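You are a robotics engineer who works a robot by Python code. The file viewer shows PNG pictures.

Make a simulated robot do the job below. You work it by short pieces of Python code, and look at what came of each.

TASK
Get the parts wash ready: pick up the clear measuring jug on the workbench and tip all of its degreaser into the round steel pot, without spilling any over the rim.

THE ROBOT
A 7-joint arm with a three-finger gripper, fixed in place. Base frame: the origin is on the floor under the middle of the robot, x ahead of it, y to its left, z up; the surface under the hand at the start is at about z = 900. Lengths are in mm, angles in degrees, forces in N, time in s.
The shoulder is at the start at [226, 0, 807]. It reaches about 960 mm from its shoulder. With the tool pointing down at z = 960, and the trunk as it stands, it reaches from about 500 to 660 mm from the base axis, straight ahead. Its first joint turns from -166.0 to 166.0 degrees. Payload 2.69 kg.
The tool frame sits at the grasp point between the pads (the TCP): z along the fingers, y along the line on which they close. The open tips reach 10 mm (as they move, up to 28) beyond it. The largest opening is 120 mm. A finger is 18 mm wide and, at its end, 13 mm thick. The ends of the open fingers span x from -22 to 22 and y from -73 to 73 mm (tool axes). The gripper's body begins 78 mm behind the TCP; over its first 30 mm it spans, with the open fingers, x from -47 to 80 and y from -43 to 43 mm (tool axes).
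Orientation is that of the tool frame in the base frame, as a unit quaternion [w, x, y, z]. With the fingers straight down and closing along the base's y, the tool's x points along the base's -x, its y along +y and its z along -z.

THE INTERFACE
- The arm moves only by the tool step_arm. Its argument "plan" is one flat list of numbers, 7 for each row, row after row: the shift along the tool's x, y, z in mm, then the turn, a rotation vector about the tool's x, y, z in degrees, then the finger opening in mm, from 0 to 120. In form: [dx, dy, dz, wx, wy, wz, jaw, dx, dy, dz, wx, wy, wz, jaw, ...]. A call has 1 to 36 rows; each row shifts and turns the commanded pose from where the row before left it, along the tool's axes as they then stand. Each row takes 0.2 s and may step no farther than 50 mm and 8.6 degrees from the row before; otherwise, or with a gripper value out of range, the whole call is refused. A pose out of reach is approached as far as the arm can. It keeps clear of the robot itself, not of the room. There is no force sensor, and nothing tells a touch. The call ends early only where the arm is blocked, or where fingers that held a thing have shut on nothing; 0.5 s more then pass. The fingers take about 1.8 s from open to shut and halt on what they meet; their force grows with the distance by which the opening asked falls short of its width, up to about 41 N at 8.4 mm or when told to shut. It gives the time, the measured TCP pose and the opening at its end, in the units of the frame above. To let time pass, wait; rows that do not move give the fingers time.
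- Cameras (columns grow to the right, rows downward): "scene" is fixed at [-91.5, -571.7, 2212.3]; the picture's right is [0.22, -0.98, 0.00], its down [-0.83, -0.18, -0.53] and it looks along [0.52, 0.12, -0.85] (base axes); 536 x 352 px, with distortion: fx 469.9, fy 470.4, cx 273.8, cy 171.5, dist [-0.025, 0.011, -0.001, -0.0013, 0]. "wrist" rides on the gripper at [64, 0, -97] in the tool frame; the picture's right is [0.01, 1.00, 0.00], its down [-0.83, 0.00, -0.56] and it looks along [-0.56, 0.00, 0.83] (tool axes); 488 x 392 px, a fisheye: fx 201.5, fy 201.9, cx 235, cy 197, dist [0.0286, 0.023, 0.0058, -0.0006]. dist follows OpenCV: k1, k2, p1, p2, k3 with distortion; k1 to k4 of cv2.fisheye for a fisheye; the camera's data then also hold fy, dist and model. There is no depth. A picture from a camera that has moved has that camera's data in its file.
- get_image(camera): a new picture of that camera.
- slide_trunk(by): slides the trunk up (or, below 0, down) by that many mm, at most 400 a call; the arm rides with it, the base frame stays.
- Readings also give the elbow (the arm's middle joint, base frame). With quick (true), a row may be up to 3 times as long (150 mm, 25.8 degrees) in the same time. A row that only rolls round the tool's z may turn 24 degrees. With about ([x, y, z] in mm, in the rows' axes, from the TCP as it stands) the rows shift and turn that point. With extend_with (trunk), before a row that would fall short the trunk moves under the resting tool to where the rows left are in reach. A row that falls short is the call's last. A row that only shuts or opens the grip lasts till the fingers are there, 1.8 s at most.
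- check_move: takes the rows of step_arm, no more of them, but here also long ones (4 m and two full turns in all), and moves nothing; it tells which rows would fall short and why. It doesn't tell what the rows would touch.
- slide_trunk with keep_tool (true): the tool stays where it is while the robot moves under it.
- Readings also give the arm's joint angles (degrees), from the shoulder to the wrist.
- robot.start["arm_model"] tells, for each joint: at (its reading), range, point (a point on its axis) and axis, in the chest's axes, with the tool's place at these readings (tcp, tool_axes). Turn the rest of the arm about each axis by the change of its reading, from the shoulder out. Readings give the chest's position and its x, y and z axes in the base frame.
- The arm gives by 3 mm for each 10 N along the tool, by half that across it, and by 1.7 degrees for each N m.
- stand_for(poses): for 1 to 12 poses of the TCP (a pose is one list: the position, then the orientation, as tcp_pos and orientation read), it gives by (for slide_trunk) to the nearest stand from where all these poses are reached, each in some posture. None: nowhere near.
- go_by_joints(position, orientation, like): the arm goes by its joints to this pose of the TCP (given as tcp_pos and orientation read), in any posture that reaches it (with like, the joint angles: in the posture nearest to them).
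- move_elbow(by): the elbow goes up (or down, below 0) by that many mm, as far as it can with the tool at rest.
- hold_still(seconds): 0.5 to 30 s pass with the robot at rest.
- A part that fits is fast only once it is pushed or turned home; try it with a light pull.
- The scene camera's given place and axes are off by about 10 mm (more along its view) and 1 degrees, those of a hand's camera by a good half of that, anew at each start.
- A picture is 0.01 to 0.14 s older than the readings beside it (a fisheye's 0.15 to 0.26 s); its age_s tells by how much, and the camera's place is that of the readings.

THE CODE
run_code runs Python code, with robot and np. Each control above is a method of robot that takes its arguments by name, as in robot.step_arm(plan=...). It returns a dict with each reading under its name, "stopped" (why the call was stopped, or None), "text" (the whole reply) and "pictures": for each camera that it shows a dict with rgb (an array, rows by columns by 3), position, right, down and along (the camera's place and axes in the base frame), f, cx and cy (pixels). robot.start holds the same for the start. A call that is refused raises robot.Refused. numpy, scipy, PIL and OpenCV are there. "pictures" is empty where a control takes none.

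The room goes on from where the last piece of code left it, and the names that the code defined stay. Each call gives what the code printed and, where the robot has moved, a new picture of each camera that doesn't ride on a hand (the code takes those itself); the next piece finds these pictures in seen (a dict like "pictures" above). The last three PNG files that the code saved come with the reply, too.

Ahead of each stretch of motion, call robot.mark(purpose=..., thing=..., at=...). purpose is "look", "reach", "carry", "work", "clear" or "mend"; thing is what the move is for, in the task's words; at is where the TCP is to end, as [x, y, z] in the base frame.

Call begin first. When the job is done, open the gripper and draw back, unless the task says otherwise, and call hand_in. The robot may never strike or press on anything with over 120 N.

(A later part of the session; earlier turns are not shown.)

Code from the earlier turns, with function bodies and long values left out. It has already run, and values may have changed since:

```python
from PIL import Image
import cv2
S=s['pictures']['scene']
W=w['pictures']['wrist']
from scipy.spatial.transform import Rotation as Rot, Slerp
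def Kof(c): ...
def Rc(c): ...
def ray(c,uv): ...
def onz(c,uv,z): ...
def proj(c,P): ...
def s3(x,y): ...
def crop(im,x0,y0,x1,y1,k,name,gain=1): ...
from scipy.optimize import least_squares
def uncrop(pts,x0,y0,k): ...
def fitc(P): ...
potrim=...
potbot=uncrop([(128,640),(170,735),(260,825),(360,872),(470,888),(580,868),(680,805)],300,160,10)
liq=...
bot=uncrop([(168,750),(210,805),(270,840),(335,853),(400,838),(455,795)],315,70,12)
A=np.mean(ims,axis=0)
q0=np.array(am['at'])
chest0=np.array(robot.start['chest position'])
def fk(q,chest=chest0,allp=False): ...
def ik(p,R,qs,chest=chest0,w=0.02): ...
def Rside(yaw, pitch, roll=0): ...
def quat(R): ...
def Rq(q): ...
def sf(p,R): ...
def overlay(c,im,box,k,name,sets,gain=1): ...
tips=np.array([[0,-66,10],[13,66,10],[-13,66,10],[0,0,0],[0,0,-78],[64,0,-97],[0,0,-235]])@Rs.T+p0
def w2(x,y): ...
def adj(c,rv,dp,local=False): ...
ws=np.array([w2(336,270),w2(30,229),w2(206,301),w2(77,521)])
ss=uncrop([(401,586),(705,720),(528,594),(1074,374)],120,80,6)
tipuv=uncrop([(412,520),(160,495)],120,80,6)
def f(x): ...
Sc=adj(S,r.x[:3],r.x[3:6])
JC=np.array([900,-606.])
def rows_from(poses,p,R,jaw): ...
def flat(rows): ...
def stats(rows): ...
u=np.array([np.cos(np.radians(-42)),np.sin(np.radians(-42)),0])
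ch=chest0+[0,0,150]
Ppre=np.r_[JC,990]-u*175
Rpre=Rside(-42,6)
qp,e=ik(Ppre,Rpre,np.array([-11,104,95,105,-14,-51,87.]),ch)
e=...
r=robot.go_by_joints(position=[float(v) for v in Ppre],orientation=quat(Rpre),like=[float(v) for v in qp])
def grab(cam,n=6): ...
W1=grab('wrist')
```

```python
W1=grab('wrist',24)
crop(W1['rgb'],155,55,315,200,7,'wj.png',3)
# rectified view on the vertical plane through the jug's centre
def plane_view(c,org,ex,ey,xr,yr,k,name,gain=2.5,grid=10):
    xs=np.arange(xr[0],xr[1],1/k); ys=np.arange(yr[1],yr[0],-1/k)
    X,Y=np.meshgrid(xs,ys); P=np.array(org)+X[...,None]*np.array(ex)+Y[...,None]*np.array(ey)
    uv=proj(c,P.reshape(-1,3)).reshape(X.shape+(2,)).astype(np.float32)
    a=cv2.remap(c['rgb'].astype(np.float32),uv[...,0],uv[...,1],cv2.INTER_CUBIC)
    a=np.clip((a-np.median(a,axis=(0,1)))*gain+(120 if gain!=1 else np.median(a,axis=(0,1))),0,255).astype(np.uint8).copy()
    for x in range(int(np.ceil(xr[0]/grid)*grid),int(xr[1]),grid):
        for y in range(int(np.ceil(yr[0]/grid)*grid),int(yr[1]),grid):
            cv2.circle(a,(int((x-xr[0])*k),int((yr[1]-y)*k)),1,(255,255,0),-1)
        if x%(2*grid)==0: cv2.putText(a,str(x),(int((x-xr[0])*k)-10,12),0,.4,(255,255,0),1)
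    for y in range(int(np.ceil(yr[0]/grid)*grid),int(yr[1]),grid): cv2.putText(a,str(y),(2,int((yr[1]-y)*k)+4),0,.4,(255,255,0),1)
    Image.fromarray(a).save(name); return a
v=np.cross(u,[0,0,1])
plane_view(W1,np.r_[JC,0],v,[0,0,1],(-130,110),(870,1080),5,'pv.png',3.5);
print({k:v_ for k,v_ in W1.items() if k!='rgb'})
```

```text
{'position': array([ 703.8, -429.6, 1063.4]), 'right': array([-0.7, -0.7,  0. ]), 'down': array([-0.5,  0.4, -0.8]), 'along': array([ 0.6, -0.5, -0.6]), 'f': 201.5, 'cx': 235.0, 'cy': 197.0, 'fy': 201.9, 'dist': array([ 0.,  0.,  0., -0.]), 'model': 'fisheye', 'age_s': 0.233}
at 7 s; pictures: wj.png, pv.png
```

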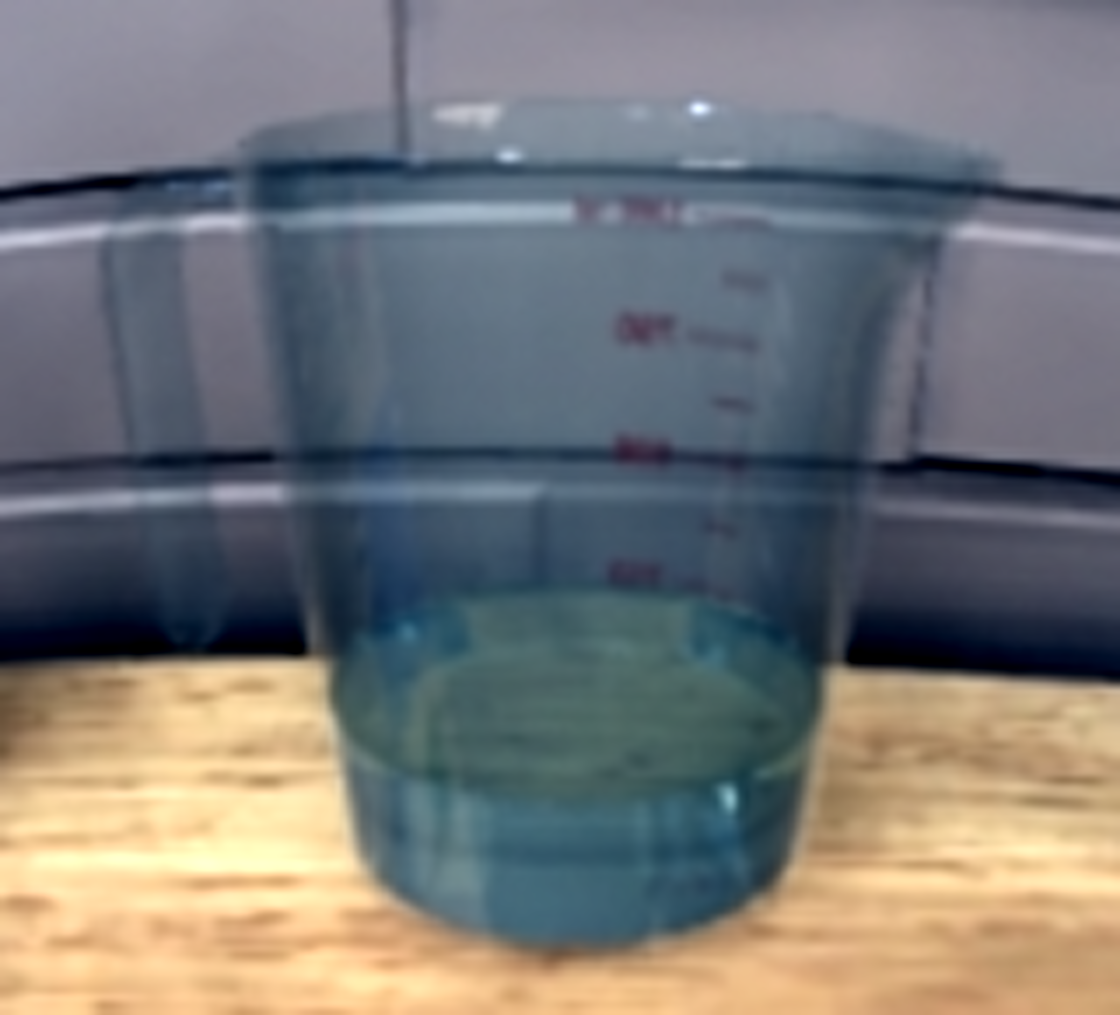

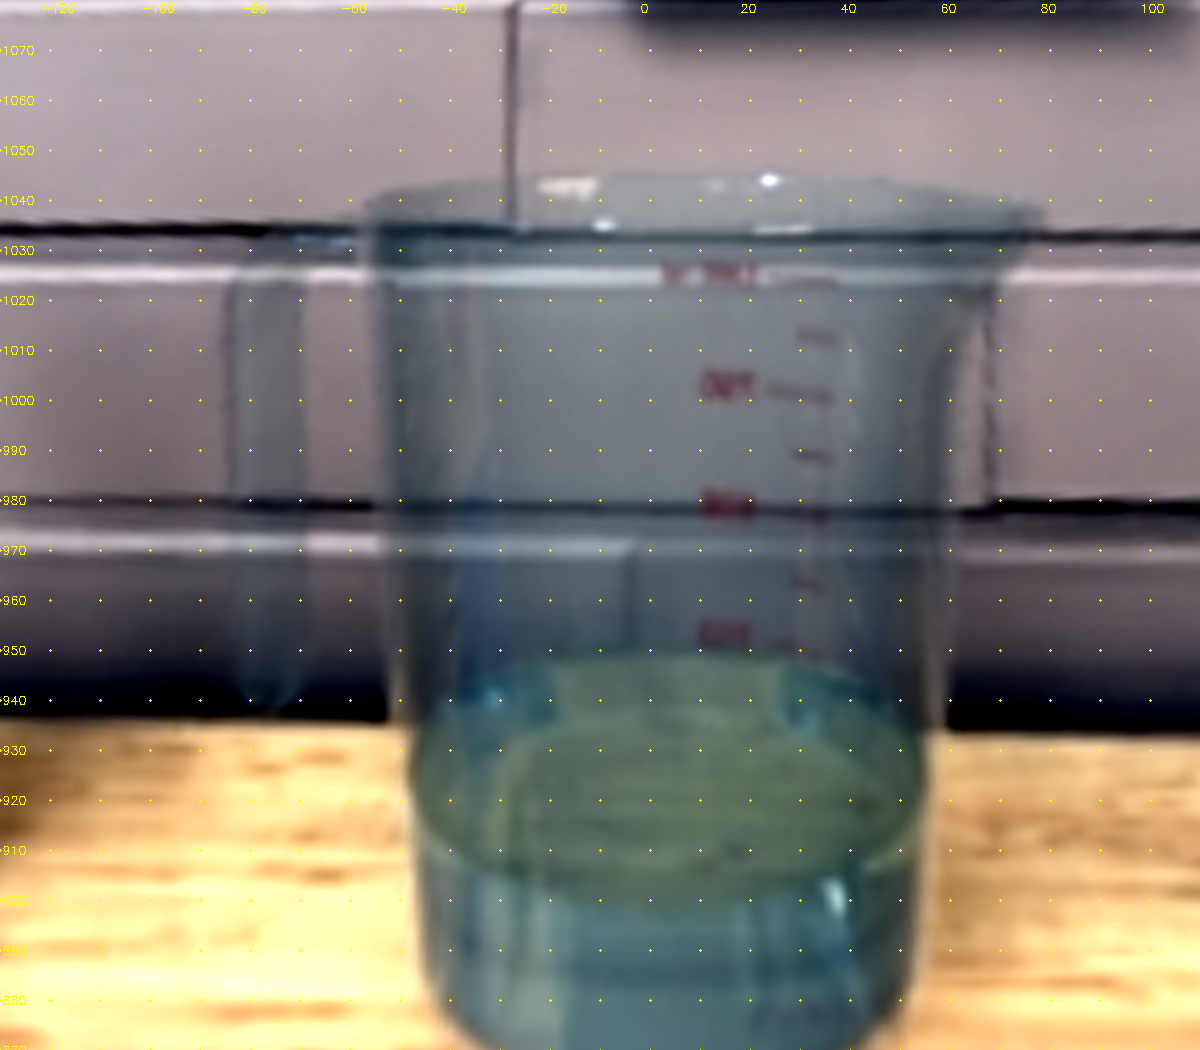

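```python
S1=grab('scene',24)
crop(W1['rgb'],60,140,260,280,6,'a.png',1.5);
crop(W1['rgb'],280,130,480,270,6,'b.png',1.5);
crop(S1['rgb'],230,45,420,185,7,'c.png',1.5);
```

```text
at 7 s; pictures: a.png, b.png, c.png
```

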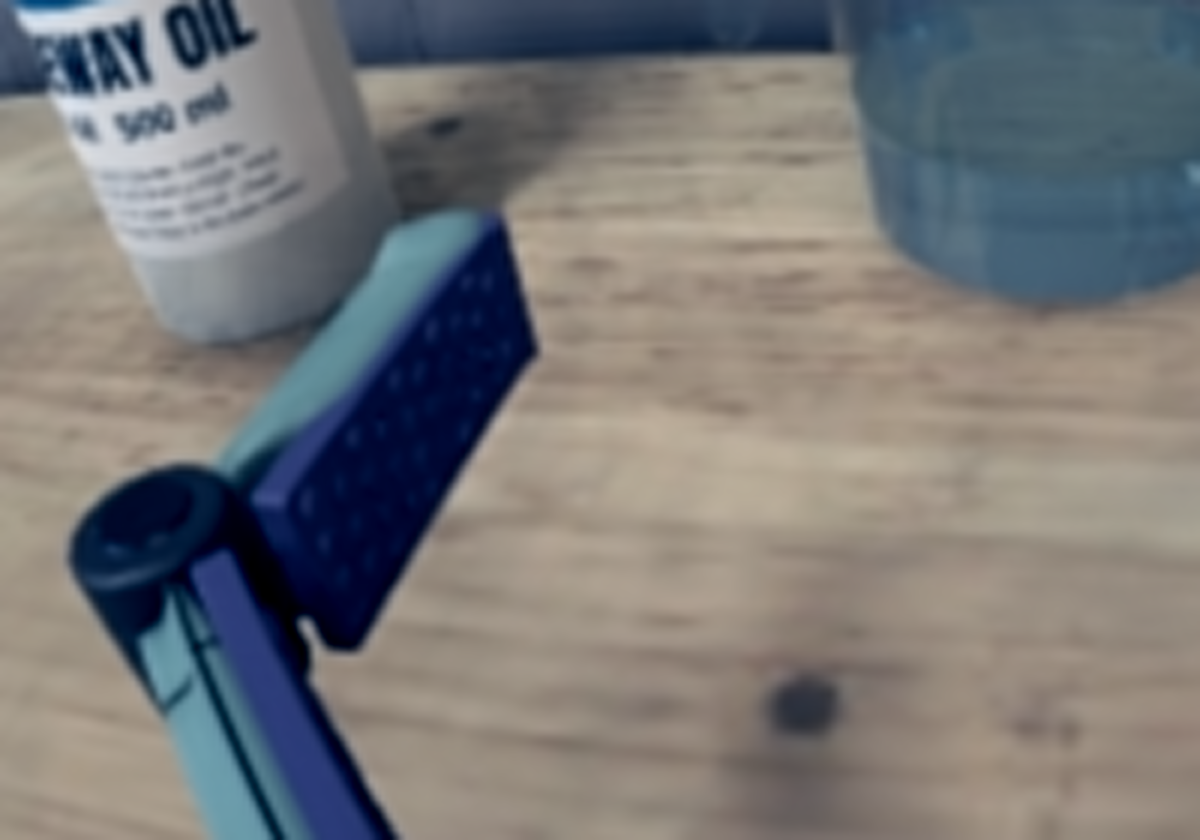

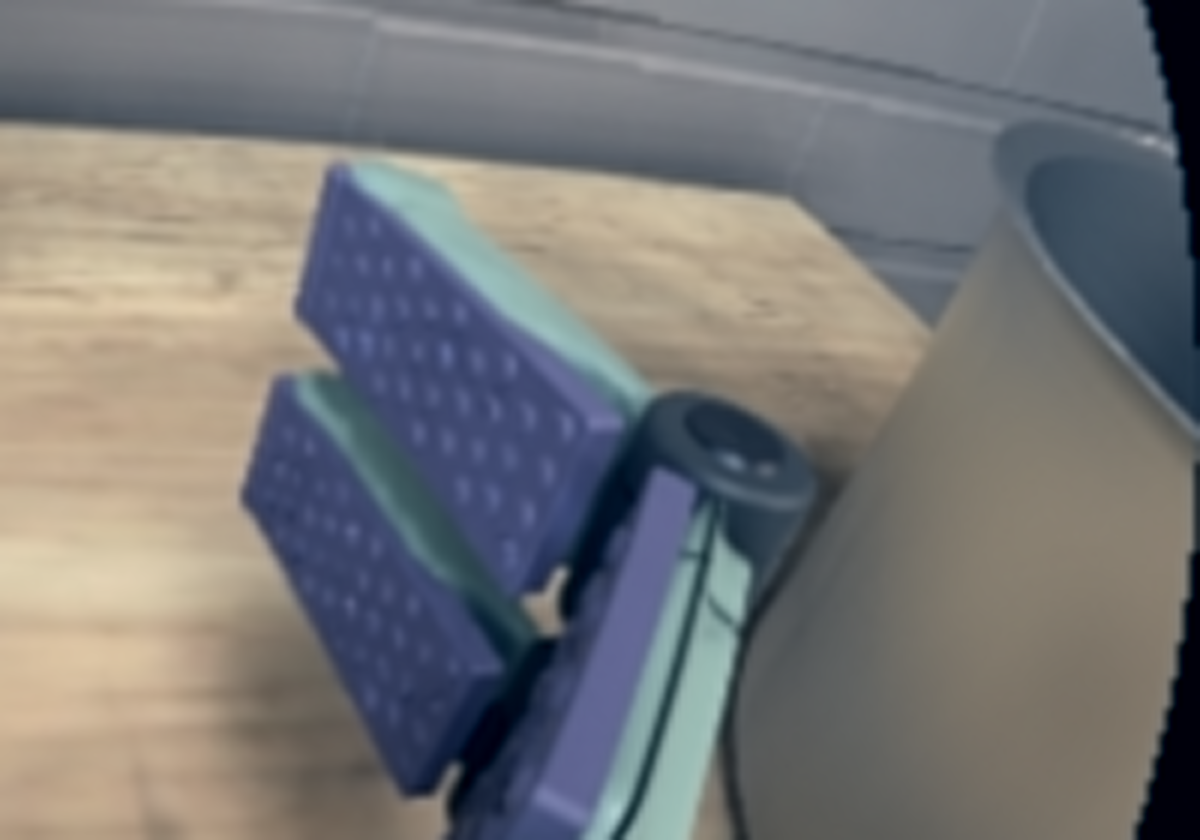

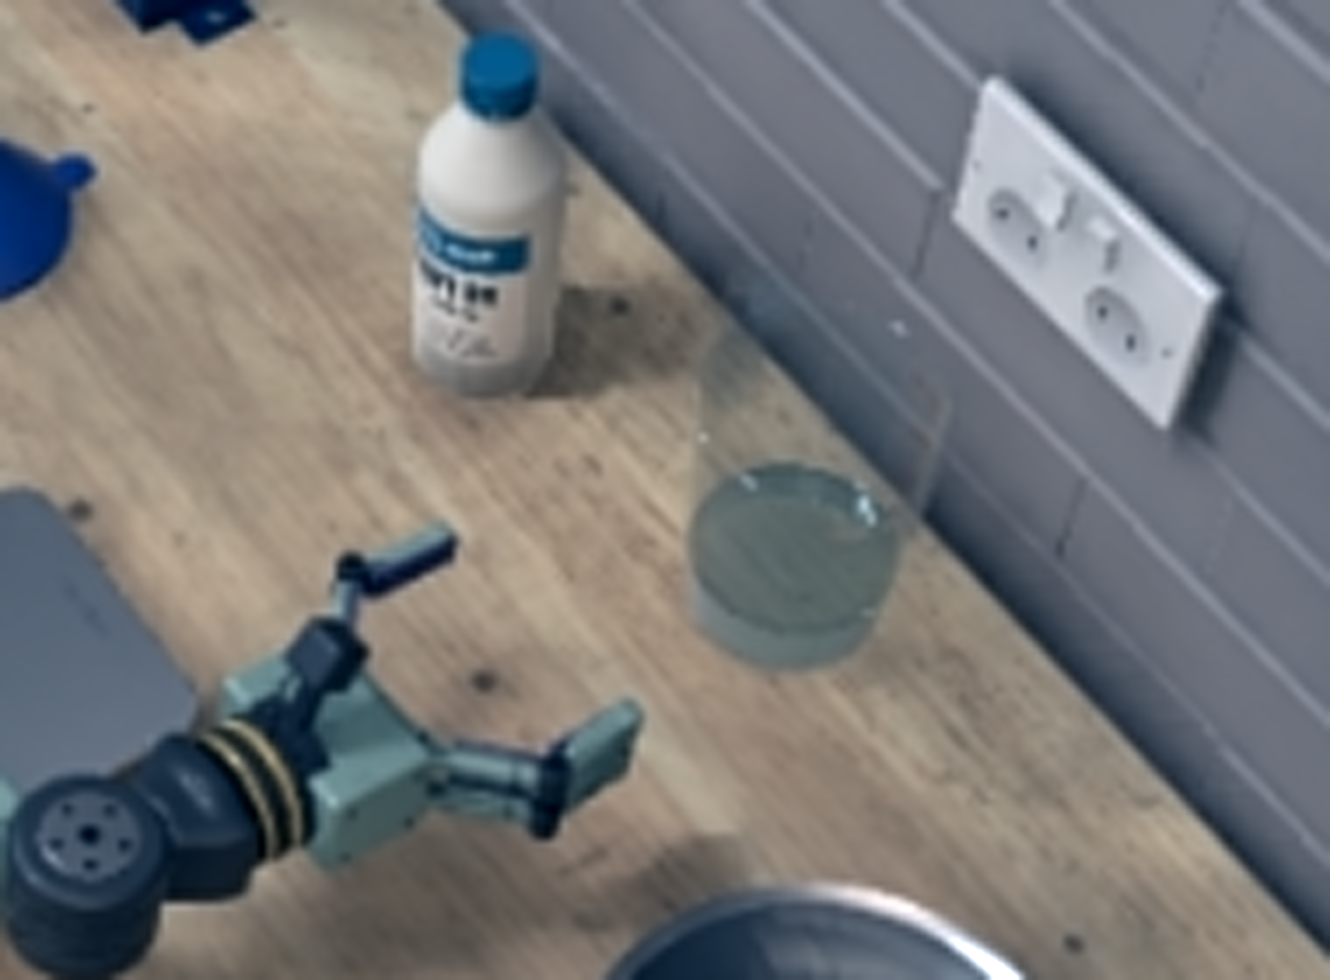

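```python
p1=np.array(r['tcp_pos']); R1=Rq(r['orientation'])
a_=lambda *p: uncrop(p,60,140,6); b_=lambda *p: uncrop(p,280,130,6); c_=lambda *p: uncrop(p,230,45,7); w_=lambda *p: uncrop(p,0,0,2.5)
tipT=np.array([[9,-60,10],[-9,-60,10],[22,60,10],[4,60,10],[-4,60,10],[-22,60,10.]])
tipW=np.r_[a_((498,214),(539,352)),b_((331,165),(295,312),(277,378),(241,497))]
tipS1=c_((447,527),(457,552),(623,702)); tipS1T=np.array([[9,-60,10],[-9,-60,10],[22,60,10.]])
# table features: scene, W1
tabS=np.r_[c_((485,681),(619,305)),[s3(1326,618)]]; tabW=np.r_[a_((803,705),(443,127)),b_((793,198))]
freeS=c_((1002,213),(1034,242),(1104,313),(1131,343),(953,215),(1166,428),(1167,353),(977,163))
freeW=w_((619,32),(652,33),(733,39),(765,43),(567,83),(807,99),(797,29),(586,13))
def tri(cs,uvs):
    A_=np.zeros((3,3)); b=np.zeros(3)
    for c,uv in zip(cs,uvs):
        d=ray(c,uv)[0]; M=np.eye(3)-np.outer(d,d); A_+=M; b+=M@c['position']
    return np.linalg.solve(A_,b)
F0=np.array([tri([Sc,W1],[a,b]) for a,b in zip(freeS,freeW)])
G0=onz(Sc,tabS,900)[:,:2]; H0=onz(Sc,ss,900)[:,:2]
def f(x):
    Sx=adj(S,x[:3],x[3:6]); Wa=adj(W,x[6:9],x[9:12]); Wb=adj(W1,x[6:9],x[9:12]); z=900+x[12]
    F=x[13:37].reshape(-1,3); G=np.c_[x[37:43].reshape(-1,2),[z]*3]; H=np.c_[x[43:49].reshape(-1,2),[z]*3]; H=np.r_[H,G[:1]]
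    return np.r_[(proj(Wa,H)-ws).ravel()/.6,(proj(Sx,H)-ss).ravel()/.3,(proj(Sx,tips[:2])-tipuv).ravel()/1.0,
      (proj(Sx,tipS1T@R1.T+p1)-tipS1).ravel()/.6,(proj(Wb,tipT@R1.T+p1)-tipW).ravel()/.8,
      (proj(Sx,F)-freeS).ravel()/.4,(proj(Wb,F)-freeW).ravel()/.5,(proj(Sx,G)-tabS).ravel()/.3,(proj(Wb,G)-tabW).ravel()/.5,
      x[:3]/1,x[3:6]/10,x[6:9]/.6,x[9:12]/5,x[12]/5]
sol=least_squares(f,np.r_[np.zeros(13),F0.ravel(),G0.ravel(),H0[:3].ravel()]); X=sol.x
np.set_printoptions(precision=2)
print(X[:13]); print(sol.fun); print(X[13:37].reshape(-1,3)); print(X[37:43])
Sc=adj(S1,X[:3],X[3:6]); WC=lambda c: adj(c,X[6:9],X[9:12]); W1c=WC(W1); zt=900+X[12]
j_=lambda *p: uncrop(p,155,55,7)
liqW=j_((331,692),(365,750),(450,787),(560,803),(680,795),(770,765),(824,700),(780,632),(690,597),(580,586),(470,597),(380,635))
botW=j_((365,870),(420,915),(500,940),(570,947),(650,938),(730,912),(785,875))
print('bot',fitc(onz(W1c,botW,zt)),fitc(onz(Sc,bot,zt)))
for z in (925,930,935,940,945): print(z,fitc(onz(W1c,liqW,z)),fitc(onz(Sc,liq,z)))
print('handle top',tri([Sc,W1c],[uncrop([(262,195)],315,70,12),j_((140,205))]))
# pad extents
for uv,y in ((a_((288,505)),-60),(a_((358,648)),-60),(b_((588,425)),60),(b_((400,795)),60)):
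    d=R1.T@ray(W1c,uv)[0]; o=R1.T@(W1c['position']-p1); print(o+d*(y-o[1])/d[1])
```

```text
[-1.32 -0.06  0.55 15.93  0.57 11.49 -0.05  0.28  0.29 -2.03  0.32 -1.69 -3.58]
[ 0.02  0.18 -0.09  0.15  0.3   0.11 -0.12  0.34 -0.06  0.37 -0.14  0.16  0.31  0.47  0.24 -0.61 -0.38 -1.95  0.5  -1.75  1.94  1.77 -1.51  1.87  0.18 -1.98
  0.44 -0.51 -0.63  0.01  0.09 -0.67 -0.29  0.35 -0.04 -0.54 -0.23  0.9   0.26  0.39 -0.21 -0.36 -0.21 -0.48 -0.17 -0.45  0.15  0.21  0.15  0.57 -0.12 -0.34
  1.04  1.37 -0.24 -0.14  0.21  0.14  0.25  0.19  0.23  0.18 -0.14 -0.07 -0.28 -0.25  0.17  0.14 -0.89 -0.49 -0.67 -0.41 -0.92 -0.07  0.24 -0.3   0.5   0.23
  0.57 -0.74  0.01  0.75 -1.32 -0.06  0.55  1.59  0.06  1.15 -0.09  0.46  0.48 -0.41  0.06 -0.34 -0.72]
[[ 940.9  -666.51 1127.3 ]
 [ 928.12 -681.09 1127.42]
 [ 894.34 -714.21 1127.67]
 [ 880.21 -726.93 1127.56]
 [ 964.51 -647.32 1096.74]
 [ 861.   -749.92 1098.18]
 [ 867.43 -740.7  1139.11]
 [ 955.03 -653.11 1138.93]]
[ 811.21 -470.47 1056.69 -494.78  667.56 -950.39]
bot (array([ 899.43, -609.29]), np.float64(50.8), np.float64(0.41)) (array([ 890.37, -603.78]), np.float64(44.6), np.float64(0.46))
925 (array([ 903.35, -614.57]), np.float64(51.9), np.float64(0.94)) (array([ 900.03, -605.07]), np.float64(51.3), np.float64(0.5))
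930 (array([ 896.19, -607.83]), np.float64(50.0), np.float64(0.9)) (array([ 896.19, -605.  ]), np.float64(51.1), np.float64(0.5))
935 (array([ 889.03, -601.1 ]), np.float64(48.2), np.float64(0.87)) (array([ 892.34, -604.92]), np.float64(50.9), np.float64(0.49))
940 (array([ 881.87, -594.37]), np.float64(46.3), np.float64(0.83)) (array([ 888.5 , -604.85]), np.float64(50.7), np.float64(0.49))
945 (array([ 874.72, -587.64]), np.float64(44.4), np.float64(0.8)) (array([ 884.65, -604.77]), np.float64(50.5), np.float64(0.49))
handle top [ 968.13 -559.85 1026.25]
[  8.94 -60.   -37.04]
[ -7.07 -60.   -36.99]
[ 22.03  60.   -37.2 ]
[-19.73  60.   -36.82]
at 7 s; pictures: none, as the robot has not moved
```

```python
tipT=np.array([[8,-60,10],[-8,-60,10],[21,60,10],[5,60,10],[-5,60,10],[-21,60,10.]])
def cres(c,uv,z,cx,cy,rr): return np.linalg.norm(onz(c,uv,z)[:,:2]-[cx,cy],axis=1)-rr
potbW=w_((1006,640),(1010,690),(1030,750),(1060,800),(1088,835))
def g(y):
    x=y[:49]; Sx=adj(S,x[:3],x[3:6]); Wb=adj(W1,x[6:9],x[9:12]); z=900+x[12]
    cx,cy,rl,zl,rb,px,py,pr,pz,pb=y[49:]
    return np.r_[f(x),cres(Sx,liq,zl,cx,cy,rl)/1.5,cres(Wb,liqW,zl,cx,cy,rl)/1,cres(Sx,bot,z+2,cx,cy,rb)/1.5,cres(Wb,botW,z+2,cx,cy,rb)/1.5,
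                 cres(Sx,potrim,pz,px,py,pr)/1.5,cres(Sx,potbot,z+2,px,py,pb)/1.5,cres(Wb,potbW,z+2,px,py,pb)/2]
sol=least_squares(g,np.r_[X[:49],895,-606,50,932,48,563,-656,108,1003,98]); X=sol.x
print(X[:13],X[49:],np.abs(sol.fun).max())
cov=np.linalg.inv(sol.jac.T@sol.jac); print(np.sqrt(np.diag(cov))[[12,49,50,54,55,57]])
Sc=adj(S1,X[:3],X[3:6]); W1c=WC(W1); zt=900+X[12]; JC=X[49:51].copy(); POT=X[54:56].copy(); ZR=X[57]
h=tri([Sc,W1c],[uncrop([(262,195)],315,70,12),j_((140,205))]); print(h,np.degrees(np.arctan2(*(h[:2]-JC)[::-1])),np.linalg.norm(h[:2]-JC))
plane_view(W1c,np.r_[JC,0],v,[0,0,1],(-130,110),(870,1080),5,'pv.png',3.5)
def circ(c,r_,z,n=60): a=np.linspace(0,2*np.pi,n,endpoint=False); return np.c_[c[0]+r_*np.cos(a),c[1]+r_*np.sin(a),[z]*n]
def hnd(ang):
    d=np.array([np.cos(np.radians(ang)),np.sin(np.radians(ang))])
    return np.array([np.r_[JC+d*88,z] for z in range(940,1030,10)]+[np.r_[JC+d*rr,1030] for rr in (60,70,80)]+[np.r_[JC-d*72,1038]])
A=(A+S1['rgb'])/2
ch_=(A[...,1]+A[...,2]*.3-1.3*A[...,0])/(A.sum(2)); lo,hi=np.percentile(ch_[70:150,315:385],[1,95]); ch_=np.repeat(((ch_-lo)/(hi-lo)*255)[...,None],3,2)
overlay(Sc,ch_,(315,70,385,150),12,'o.png',[(circ(JC,59,1039),(255,0,0)),(hnd(32),(0,160,0)),(hnd(48),(0,0,255))])
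overlay(Sc,A,(315,70,385,150),12,'o2.png',[(circ(JC,59,1039),(255,0,0)),(hnd(32),(0,255,0))],3)
```

```text
[-1.39  0.05  0.46 13.47 -1.63  8.68  0.37  0.05  0.2  -1.4   1.38 -1.48 -2.88] [ 895.33 -605.74   50.27  932.28   48.41  556.95 -656.78  106.77 1010.01   94.79] 2.2352780077986507
[0.93 1.1  1.08 1.2  1.22 2.17]
[ 969.03 -559.82 1027.24] 31.926297957998056 86.83416874259818
at 7 s; pictures: pv.png, o.png, o2.png
```

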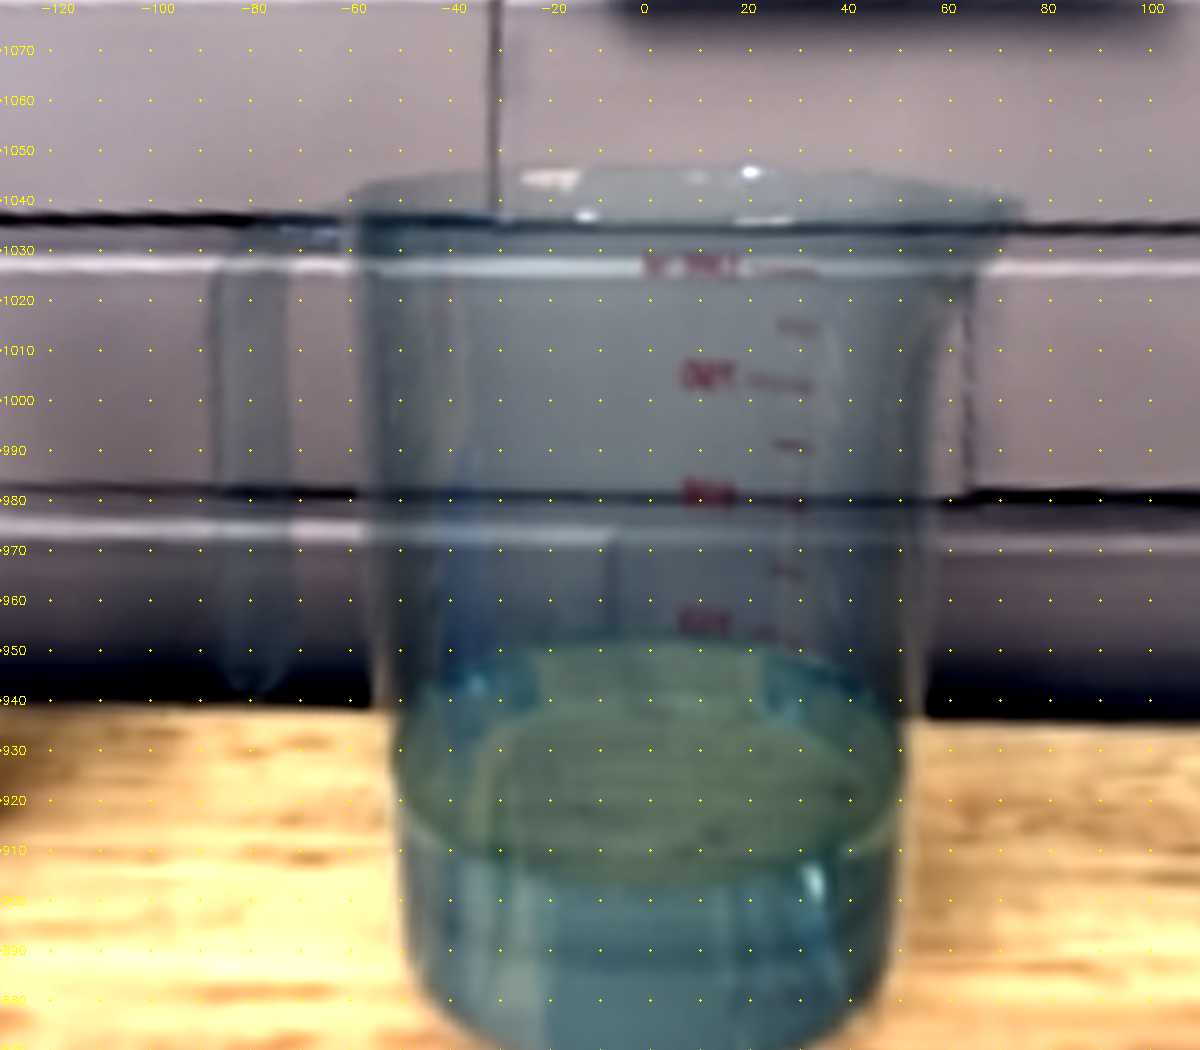

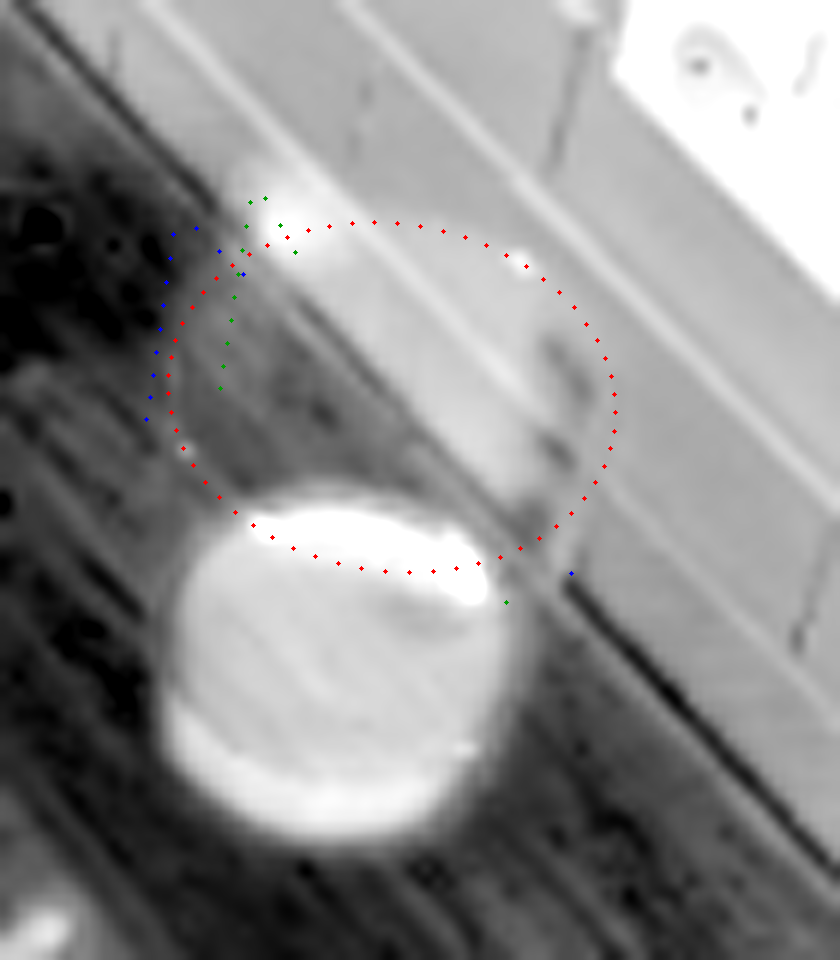

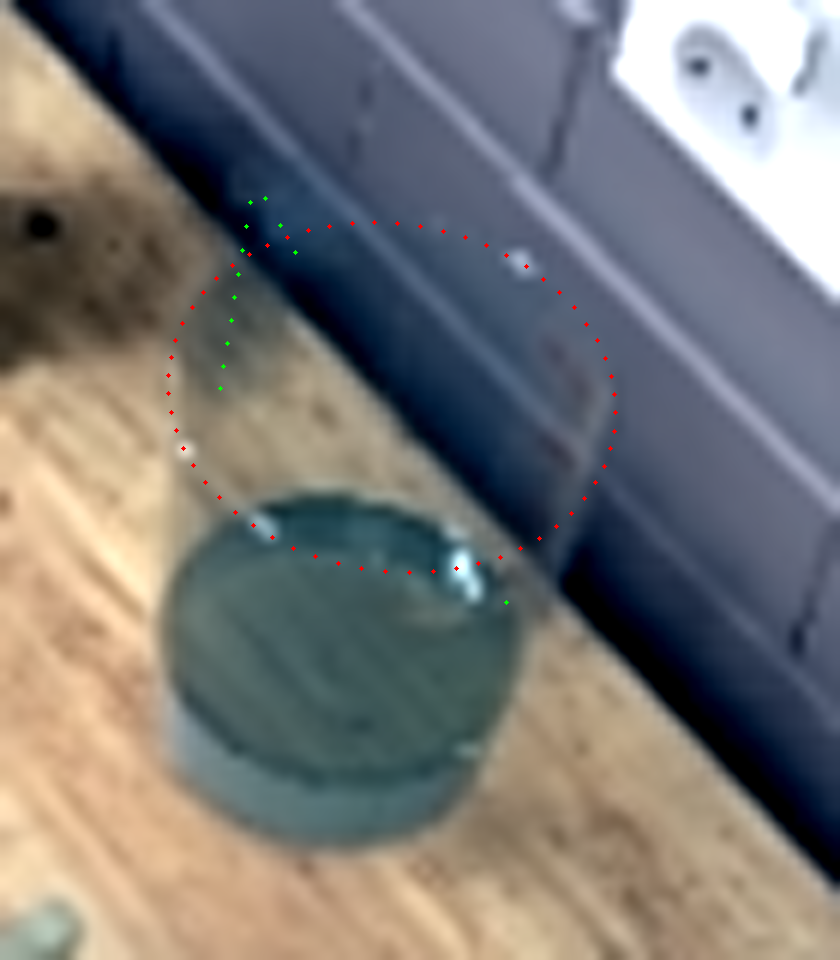

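```python
np.set_printoptions(precision=1)
def hd(a): return np.array([np.cos(np.radians(a)),np.sin(np.radians(a)),0.])
def Rz(a): return Rot.from_euler('z',a,degrees=True).as_matrix()
def Ry(a): return Rot.from_euler('y',a,degrees=True).as_matrix()
YG=-39; Rg=Rside(YG,5); Pg=np.r_[JC,958]+hd(YG)*2
SP=211-360; RJ0=Rz(SP); PJ0=np.r_[JC,zt]; HJ=1039-zt; LIP=np.array([72,0,HJ])
Rjt=RJ0.T@Rg; Pjt=RJ0.T@(Pg-PJ0)
def tool_from_lip(L,sp,th):
    RJ=Rz(sp)@Ry(th); PJ=L-RJ@LIP; return PJ+RJ@Pjt,RJ@Rjt
def lipz(th): return np.interp(th,[0,30,45,60,75,90,120],[1170,1110,1080,1058,1044,1038,1038])
jugpts=np.vstack([circ([0,0],51+9*z/HJ,z,36) for z in np.linspace(0,HJ,15)]+[LIP[None]])
jugT=(jugpts-Pjt)@Rjt
def box(x,y,z,n=6): return np.array(np.meshgrid(np.linspace(*x,n),np.linspace(*y,n),np.linspace(*z,n))).reshape(3,-1).T
gripT=np.vstack([box((-24,24),(-80,80),(-60,15)),box((-47,80),(-45,45),(-135,-78)),box((-55,55),(-55,55),(-280,-135))])
def clr(P):
    dr=np.linalg.norm(P[:,:2]-POT,axis=1)-108; dz=P[:,2]-ZR
    return np.where((dr<0)&(dz<0),np.maximum(dr,dz),np.hypot(np.maximum(dr,0),np.maximum(dz,0))).min()
ch=np.array(r['chest position']); qn=np.array(r['joint angles'])
qg,e=ik(Pg,Rg,qn,ch); print(qg,e,fk(qg,ch,True)[2][[3,5]])
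pts=fk(qn,ch,True)[2]; print('wrist',pts[5],[onz(Sc,c_((88,833)),z)[0] for z in (1055,1065,1075)])
for sp in (-165,-180,-195):
    q=qg.copy(); print('sp',sp); poses=[(Pg,Rg),(Pg+[-15,12,60],Rg)]
    for th in (0,30,45,60,75,90,105,120):
        L=np.r_[POT,lipz(th)]-hd(sp)*35; p,R=tool_from_lip(L,sp,th); q,e=ik(p,R,q,ch); poses.append((p,R))
        print(th,p,q,round(e,1),round(clr(jugT@R.T+p)),round(clr(gripT@R.T+p)),fk(q,ch,True)[2][[3,5],2])
    print(robot.check_move(plan=flat(rows_from(poses,p1,R1,120)))['text'])
```

```text
[ 16.1  96.5  98.4  54.7 -14.7 -31.1  92.4] 0.012671177376917926 [[ 559.4 -132.8  991.5]
 [ 714.7 -459.4  978.5]]
wrist [ 594.8 -332.6 1013.6] [array([ 594.7, -339.4, 1055. ]), array([ 588.8, -341.5, 1065. ]), array([ 583. , -343.6, 1075. ])]
sp -165
0 [ 661.4 -630.7 1089. ] [  7.4 113.1  89.8  91.2 -30.  -43.8  94.8] 0.0 18 36 [1097.3 1109.5]
30 [ 691.2 -622.8 1076.2] [  6.  111.7  96.9  91.6  -5.2 -41.7 101.2] 0.0 7 2 [1085.  1053.9]
45 [ 696.2 -621.4 1074.1] [  5.8 111.3 100.1  91.1   7.  -41.2 104.3] 0.0 16 -15 [1080.8 1032. ]
60 [ 694.1 -622.  1080.4] [  5.9 112.1 103.   90.3  17.7 -40.7 107.7] 0.0 23 -11 [1083.9 1021.3]
75 [ 685.  -624.4 1093.2] [  6.2 114.  105.6  89.5  27.  -40.1 111.4] 0.0 31 -6 [1093.9 1021.1]
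90 [ 669.5 -628.6 1110.7] [  6.7 117.  108.   88.8  35.  -39.3 115.4] 0.0 28 5 [1109.9 1030.5]
105 [ 648.6 -634.2 1129.2] [  7.5 120.7 110.3  88.2  42.  -38.2 119.8] 0.0 28 12 [1129.3 1046.5]
120 [ 623.9 -640.8 1141.4] [  8.3 124.  112.   88.   48.6 -36.8 125.1] 0.0 28 11 [1146.4 1061.8]
every row is in reach
sp -180
0 [ 664.6 -658.7 1089. ] [  8.1 117.6  98.5  82.7 -32.3 -17.6  92.4] 0.0 18 36 [1118.  1109.5]
30 [ 695.4 -658.7 1076.2] [  7.4 103.5  91.3  80.4   1.  -18.2 104.6] 0.0 7 2 [1039.4 1053.9]
45 [ 700.6 -658.7 1074.1] [  7.6  96.9  87.   78.8  17.2 -15.8 111. ] 0.0 16 -15 [1001.3 1032. ]
60 [ 698.4 -658.7 1080.4] [  8.3  90.8  81.1  76.9  32.6 -11.3 117.9] 0.0 23 -11 [ 966.7 1021.3]
75 [ 689.  -658.7 1093.2] [ 10.1  84.5  72.6  75.4  46.4  -4.3 127.2] 0.0 31 -6 [ 932.  1021.1]
90 [ 672.9 -658.7 1110.7] [ 13.2  78.9  62.4  74.2  55.    4.7 141.3] 0.0 28 5 [ 902.7 1030.5]
105 [ 651.4 -658.7 1129.2] [ 16.1  76.3  54.8  73.6  58.7  12.8 156.5] 0.0 28 12 [ 890.8 1046.5]
120 [ 625.8 -658.7 1141.4] [ 18.   75.7  50.6  73.7  60.9  19.5 170.2] 0.0 28 11 [ 888.7 1061.8]
every row is in reach
sp -195
0 [ 660.5 -686.5 1089. ] [ 13.3 117.5 105.9  69.  -20.2   7.7  79.5] 0.0 18 36 [1113.5 1109.5]
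30 [ 690.2 -694.4 1076.2] [ 13.7  98.4  87.   63.9   0.8   7.  110.4] 0.0 7 2 [1010.3 1053.9]
45 [ 695.2 -695.8 1074.1] [ 15.7  90.3  77.3  60.6   9.5  11.2 126.9] 0.0 16 -15 [ 965.6 1031.9]
60 [ 693.1 -695.2 1080.4] [ 18.3  85.   68.5  57.3  15.5  17.2 143.4] 0.0 23 -11 [ 937.4 1021.3]
75 [ 684.  -692.8 1093.2] [ 20.7  82.3  61.7  54.5  19.5  23.9 158.8] 0.0 31 -6 [ 924.7 1021.1]
90 [ 668.5 -688.6 1110.7] [ 22.6  81.5  56.3  52.5  23.6  30.3 172. ] 0.0 28 5 [ 922.2 1030.5]
105 [ 647.7 -683.  1129.2] [ 31.7  75.   29.8  51.7  57.6  43.  172. ] 0.1 28 12 [ 892.7 1046.5]
120 [ 622.9 -676.4 1141.4] [ 43.6  70.5   2.3  58.8  89.9  57.2 172. ] 15.4 28 11 [ 869.2 1069.7]
would fall short: row 10 (row 10: joint 7 at its end (1 is at the shoulder); short by 15.0 mm and 8.0 degrees; another posture of the arm reaches the last pose; with extend_with the robot looks for a place from which the rows are in reach)
at 7 s; pictures: scene
```

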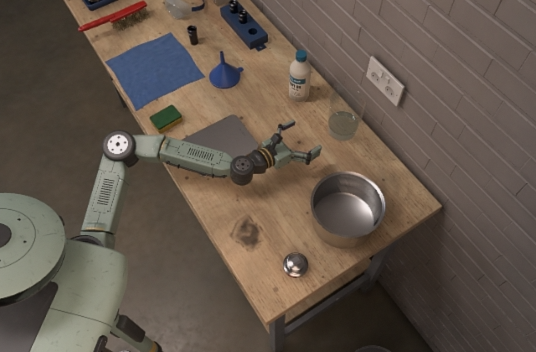

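```python
def ease(t): return t*t*(3-2*t)
def slerp(Ra,Rb,t): return Ra@Rot.from_rotvec(Rot.from_matrix(Ra.T@Rb).as_rotvec()*t).as_matrix()
def bez(P,t):
    P=[np.array(p,float) for p in P]
    while len(P)>1: P=[a+(b-a)*t for a,b in zip(P[:-1],P[1:])]
    return P[0]
def cur(): return np.array(r['tcp_pos']),Rq(r['orientation'])
Pn=Pg-hd(YG)*55
p,R=cur(); n=7
poses=[(bez([p,Pn-hd(YG)*40,Pn],ease(t)),slerp(R,Rg,ease(t))) for t in np.arange(1,n+1)/n]
rows=rows_from(poses,p,R,120); stats(rows)
robot.mark(purpose='reach',thing='clear measuring jug',at=[float(x) for x in Pg])
r=robot.step_arm(plan=flat(rows)); print(r['text'],Pn)
W2=grab('wrist',16); W2c=WC(W2)
crop(W2['rgb'],0,0,488,392,2.5,'w.png')
plane_view(W2c,np.r_[JC,0],hd(YG-90),[0,0,1],(-130,110),(870,1080),5,'pv.png',3.5);
```

```text
7 rows; max shift 27.7 max turn 0.69
t: 8.4
tcp_pos: [855.6, -572.4, 956.9]
orientation: [0.224, 0.697, -0.246, 0.635]
opening: 120.1
joint angles: [6.9, 98.0, 97.4, 73.9, -12.4, -40.8, 88.9]
elbow: [576.4, -79.1, 1004.2]
joints allow a turn about the tool's z of: [130.0, -360.0]
trunk travel left (down, up): [-534.0, 79.0]
chest position: [125.0, 0.2, 956.1]
chest axes: [[1.0, 0.0, 0.0], [0.0, 1.0, 0.0001], [0.0, -0.0001, 1.0]] [ 854.1 -572.4  958. ]
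at 8 s; pictures: scene, w.png, pv.png
```

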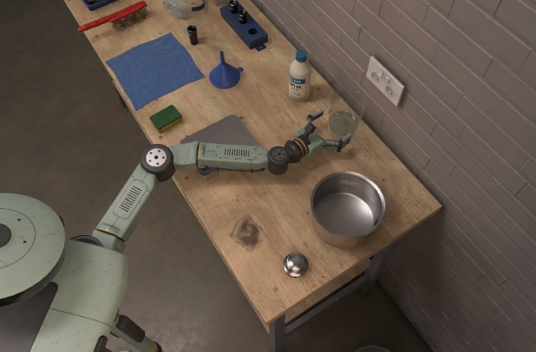

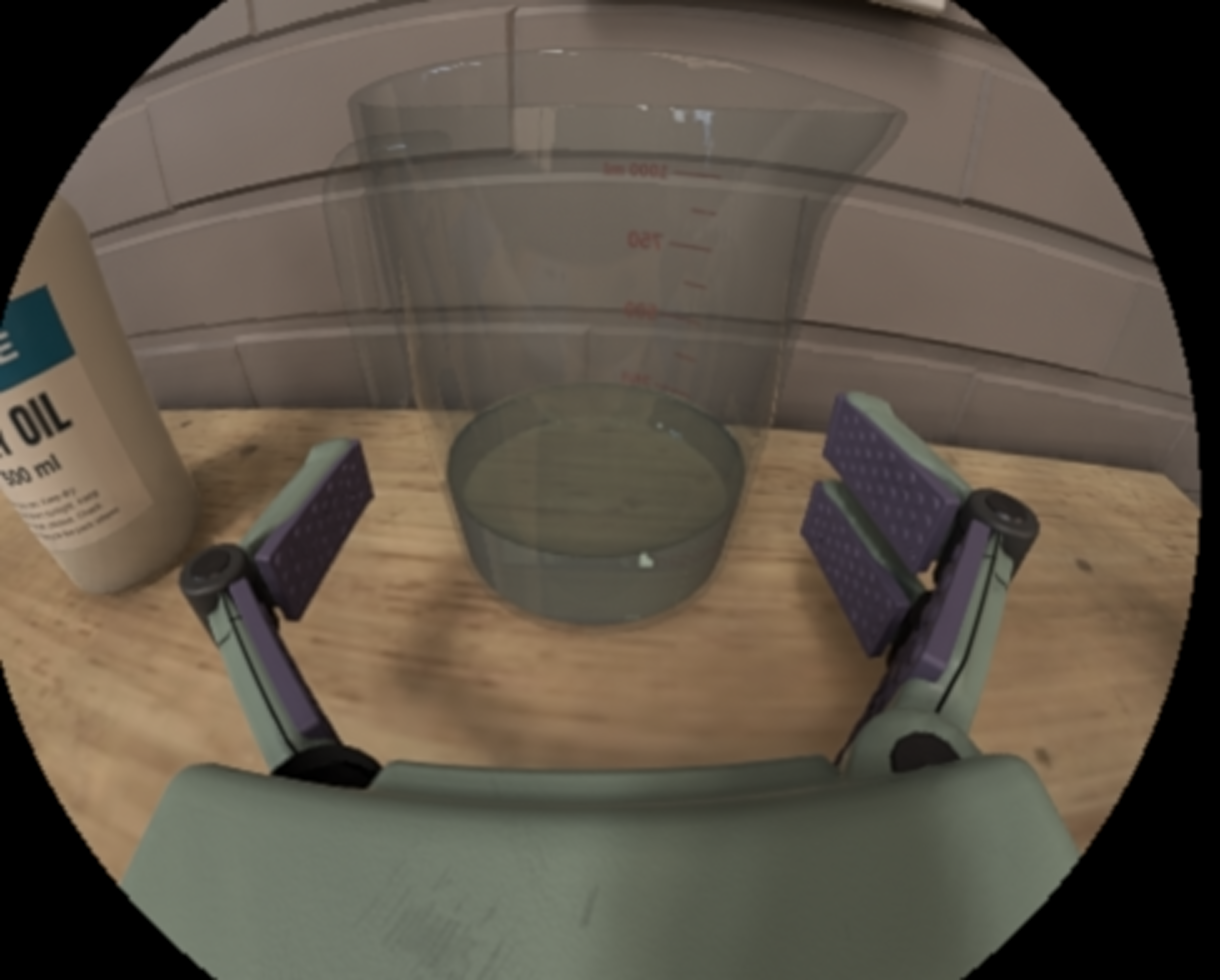

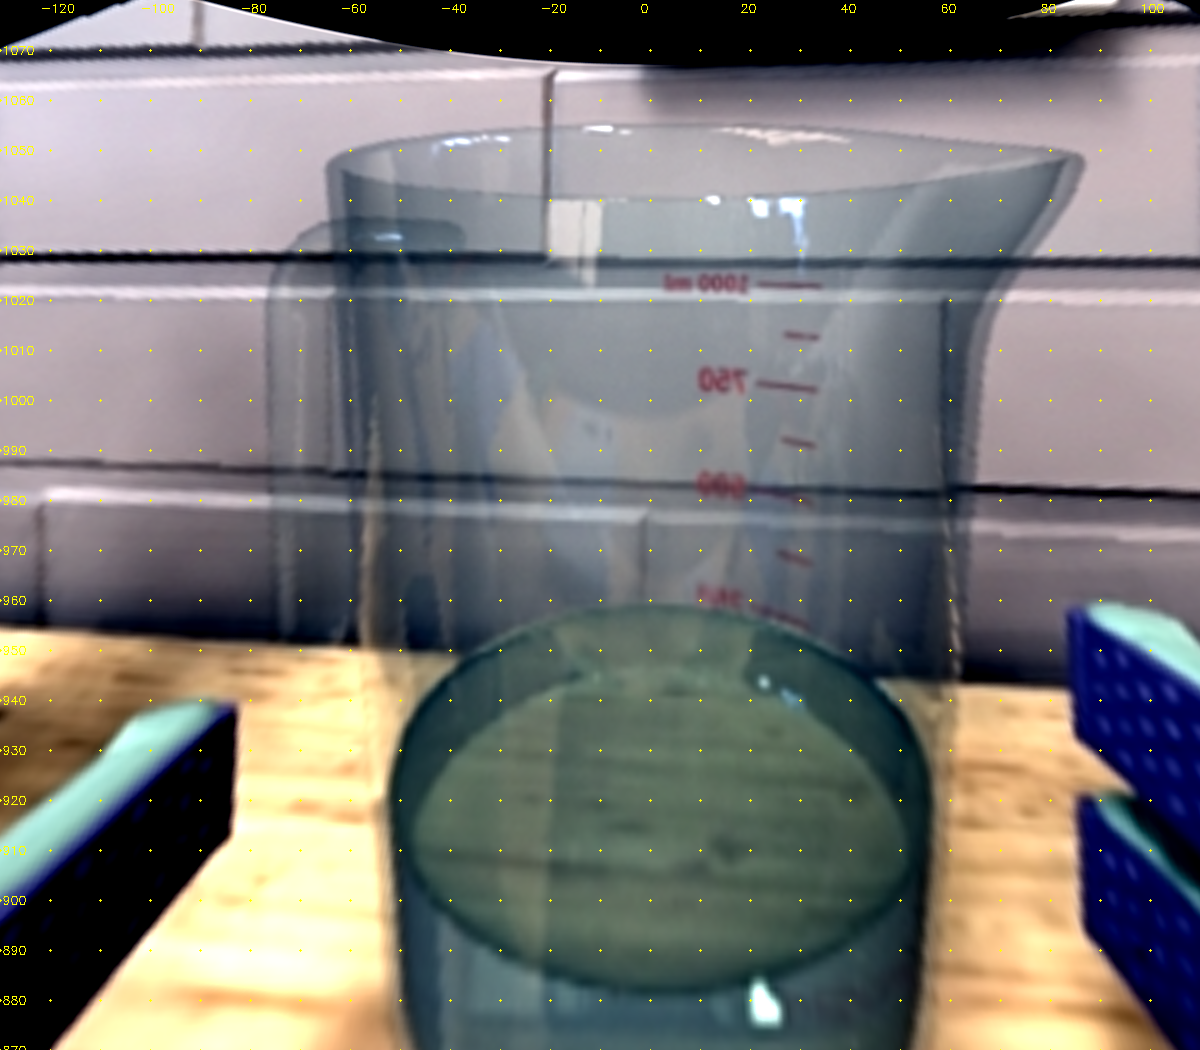

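```python
p2,R2=cur()
def frompv(c,org,ex,*pts):
    pts=np.array(pts,float); P=np.array(org)+(pts[:,:1]/5-130)*ex+(1080-pts[:,1:]/5)*np.array([0,0,1.]); return proj(c,P)
pv2=lambda *p: frompv(W2c,np.r_[JC,0],hd(YG-90),*p)
liqW2=pv2((388,800),(415,715),(490,650),(570,615),(660,604),(750,618),(830,660),(905,725),(933,810),(905,895),(830,958),(750,987),(660,993),(570,978),(490,943),(420,885))
rimW2=pv2((400,143),(500,131),(600,125),(700,124),(800,128),(400,187),(500,197),(620,200),(750,198))
rimW1=j_((300,122),(400,107),(500,99),(600,98),(700,102),(510,158),(715,166))
lipuv=[j_((1000,165)),pv2((1084,160))]; hnduv=[j_((103,260)),pv2((266,330))]
def g2(y):
    x=y[:49]; Wb=adj(W1,x[6:9],x[9:12]); Wd=adj(W2,x[6:9],x[9:12]); cx,cy,rl,zl=y[49:53]; zr,rr=y[59:]
    return np.r_[g(y[:59]),cres(Wd,liqW2,zl,cx,cy,rl)/.6,cres(Wd,rimW2,zr,cx,cy,rr)/4,cres(Wb,rimW1,zr,cx,cy,rr)/8]
sol=least_squares(g2,np.r_[X[:59],1043,59]); X2=sol.x
np.set_printoptions(precision=2); print(X2[:13],X2[49:],np.abs(sol.fun).max(),sol.fun[-32:])
X=X2; Sc=adj(S1,X[:3],X[3:6]); W1c=WC(W1); W2c=WC(W2); JCn=X[49:51]
for nm,uv in (('lip',lipuv),('handle',hnduv)):
    h=tri([W1c,W2c],uv); print(nm,h,np.degrees(np.arctan2(*(h[:2]-JCn)[::-1])),np.linalg.norm(h[:2]-JCn))
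print('jug in tool',R2.T@(np.r_[JCn,957]-p2))
```

```text
[-1.37  0.28  0.47  7.19 -0.93  5.3   0.7   0.2   0.25 -1.85  2.2  -1.53 -2.76] [ 894.6  -606.74   50.72  933.73   47.68  556.65 -656.89  107.18 1009.39   95.41 1044.54   59.26] 3.5974121828084904 [-0.28 -0.8  -1.81  1.65  3.6   2.14 -3.16 -0.04  1.05  1.37  1.05  0.74 -0.09 -0.75 -1.2  -0.59 -0.28 -0.12  0.12  0.2   0.09  0.2   0.22 -1.04 -1.39 -0.92
 -0.81  0.18  0.34  0.17  2.09  2.96]
lip [ 824.73 -627.91 1043.13] -163.1443445440554 73.01411441662579
handle [ 988.03 -555.69 1013.53] 28.654723941941114 106.46951416145788
jug in tool [ 4.93  2.26 51.68]
at 8 s; pictures: none, as the robot has not moved
```

```python
np.set_printoptions(precision=1)
JC=JCn.copy(); POT=X[54:56].copy(); zt=900+X[12]
Pg=np.r_[JC,958]+hd(YG)*1.5
n=4
poses=[(Pn+(Pg-Pn)*ease(t),Rg) for t in np.arange(1,n+1)/n]
rows=rows_from(poses,Pn,Rg,120)
rows=np.r_[rows,[[0,0,0,0,0,0,120],[0,0,0,0,0,0,98],[0,0,0,0,0,0,98]]]; stats(rows)
r=robot.step_arm(plan=flat(rows)); print(r['text'],Pg)
W3=grab('wrist',10); W3c=WC(W3); p3,R3=cur()
crop(W3['rgb'],0,0,488,392,2.5,'w.png')
S3=grab('scene',8); crop(S3['rgb'],260,60,400,180,8,'c.png',1.5)
plane_view(W3c,np.r_[JC,0],hd(YG-90),[0,0,1],(-130,110),(870,1080),5,'pv.png',3.5);
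```

```text
7 rows; max shift 18.8 max turn 0.0
t: 10.7
tcp_pos: [896.6, -607.6, 957.4]
orientation: [0.226, 0.696, -0.245, 0.636]
opening: 112.7
joint angles: [16.0, 96.4, 98.4, 55.1, -14.5, -31.4, 91.9]
elbow: [559.7, -131.9, 990.7]
joints allow a turn about the tool's z of: [120.0, -360.0]
trunk travel left (down, up): [-534.0, 79.0]
chest position: [125.1, 0.1, 956.1]
chest axes: [[1.0, 0.0, -0.0002], [0.0, 1.0, 0.0001], [0.0002, -0.0001, 1.0]] [ 895.8 -607.7  958. ]
at 11 s; pictures: scene, w.png, c.png, pv.png
```

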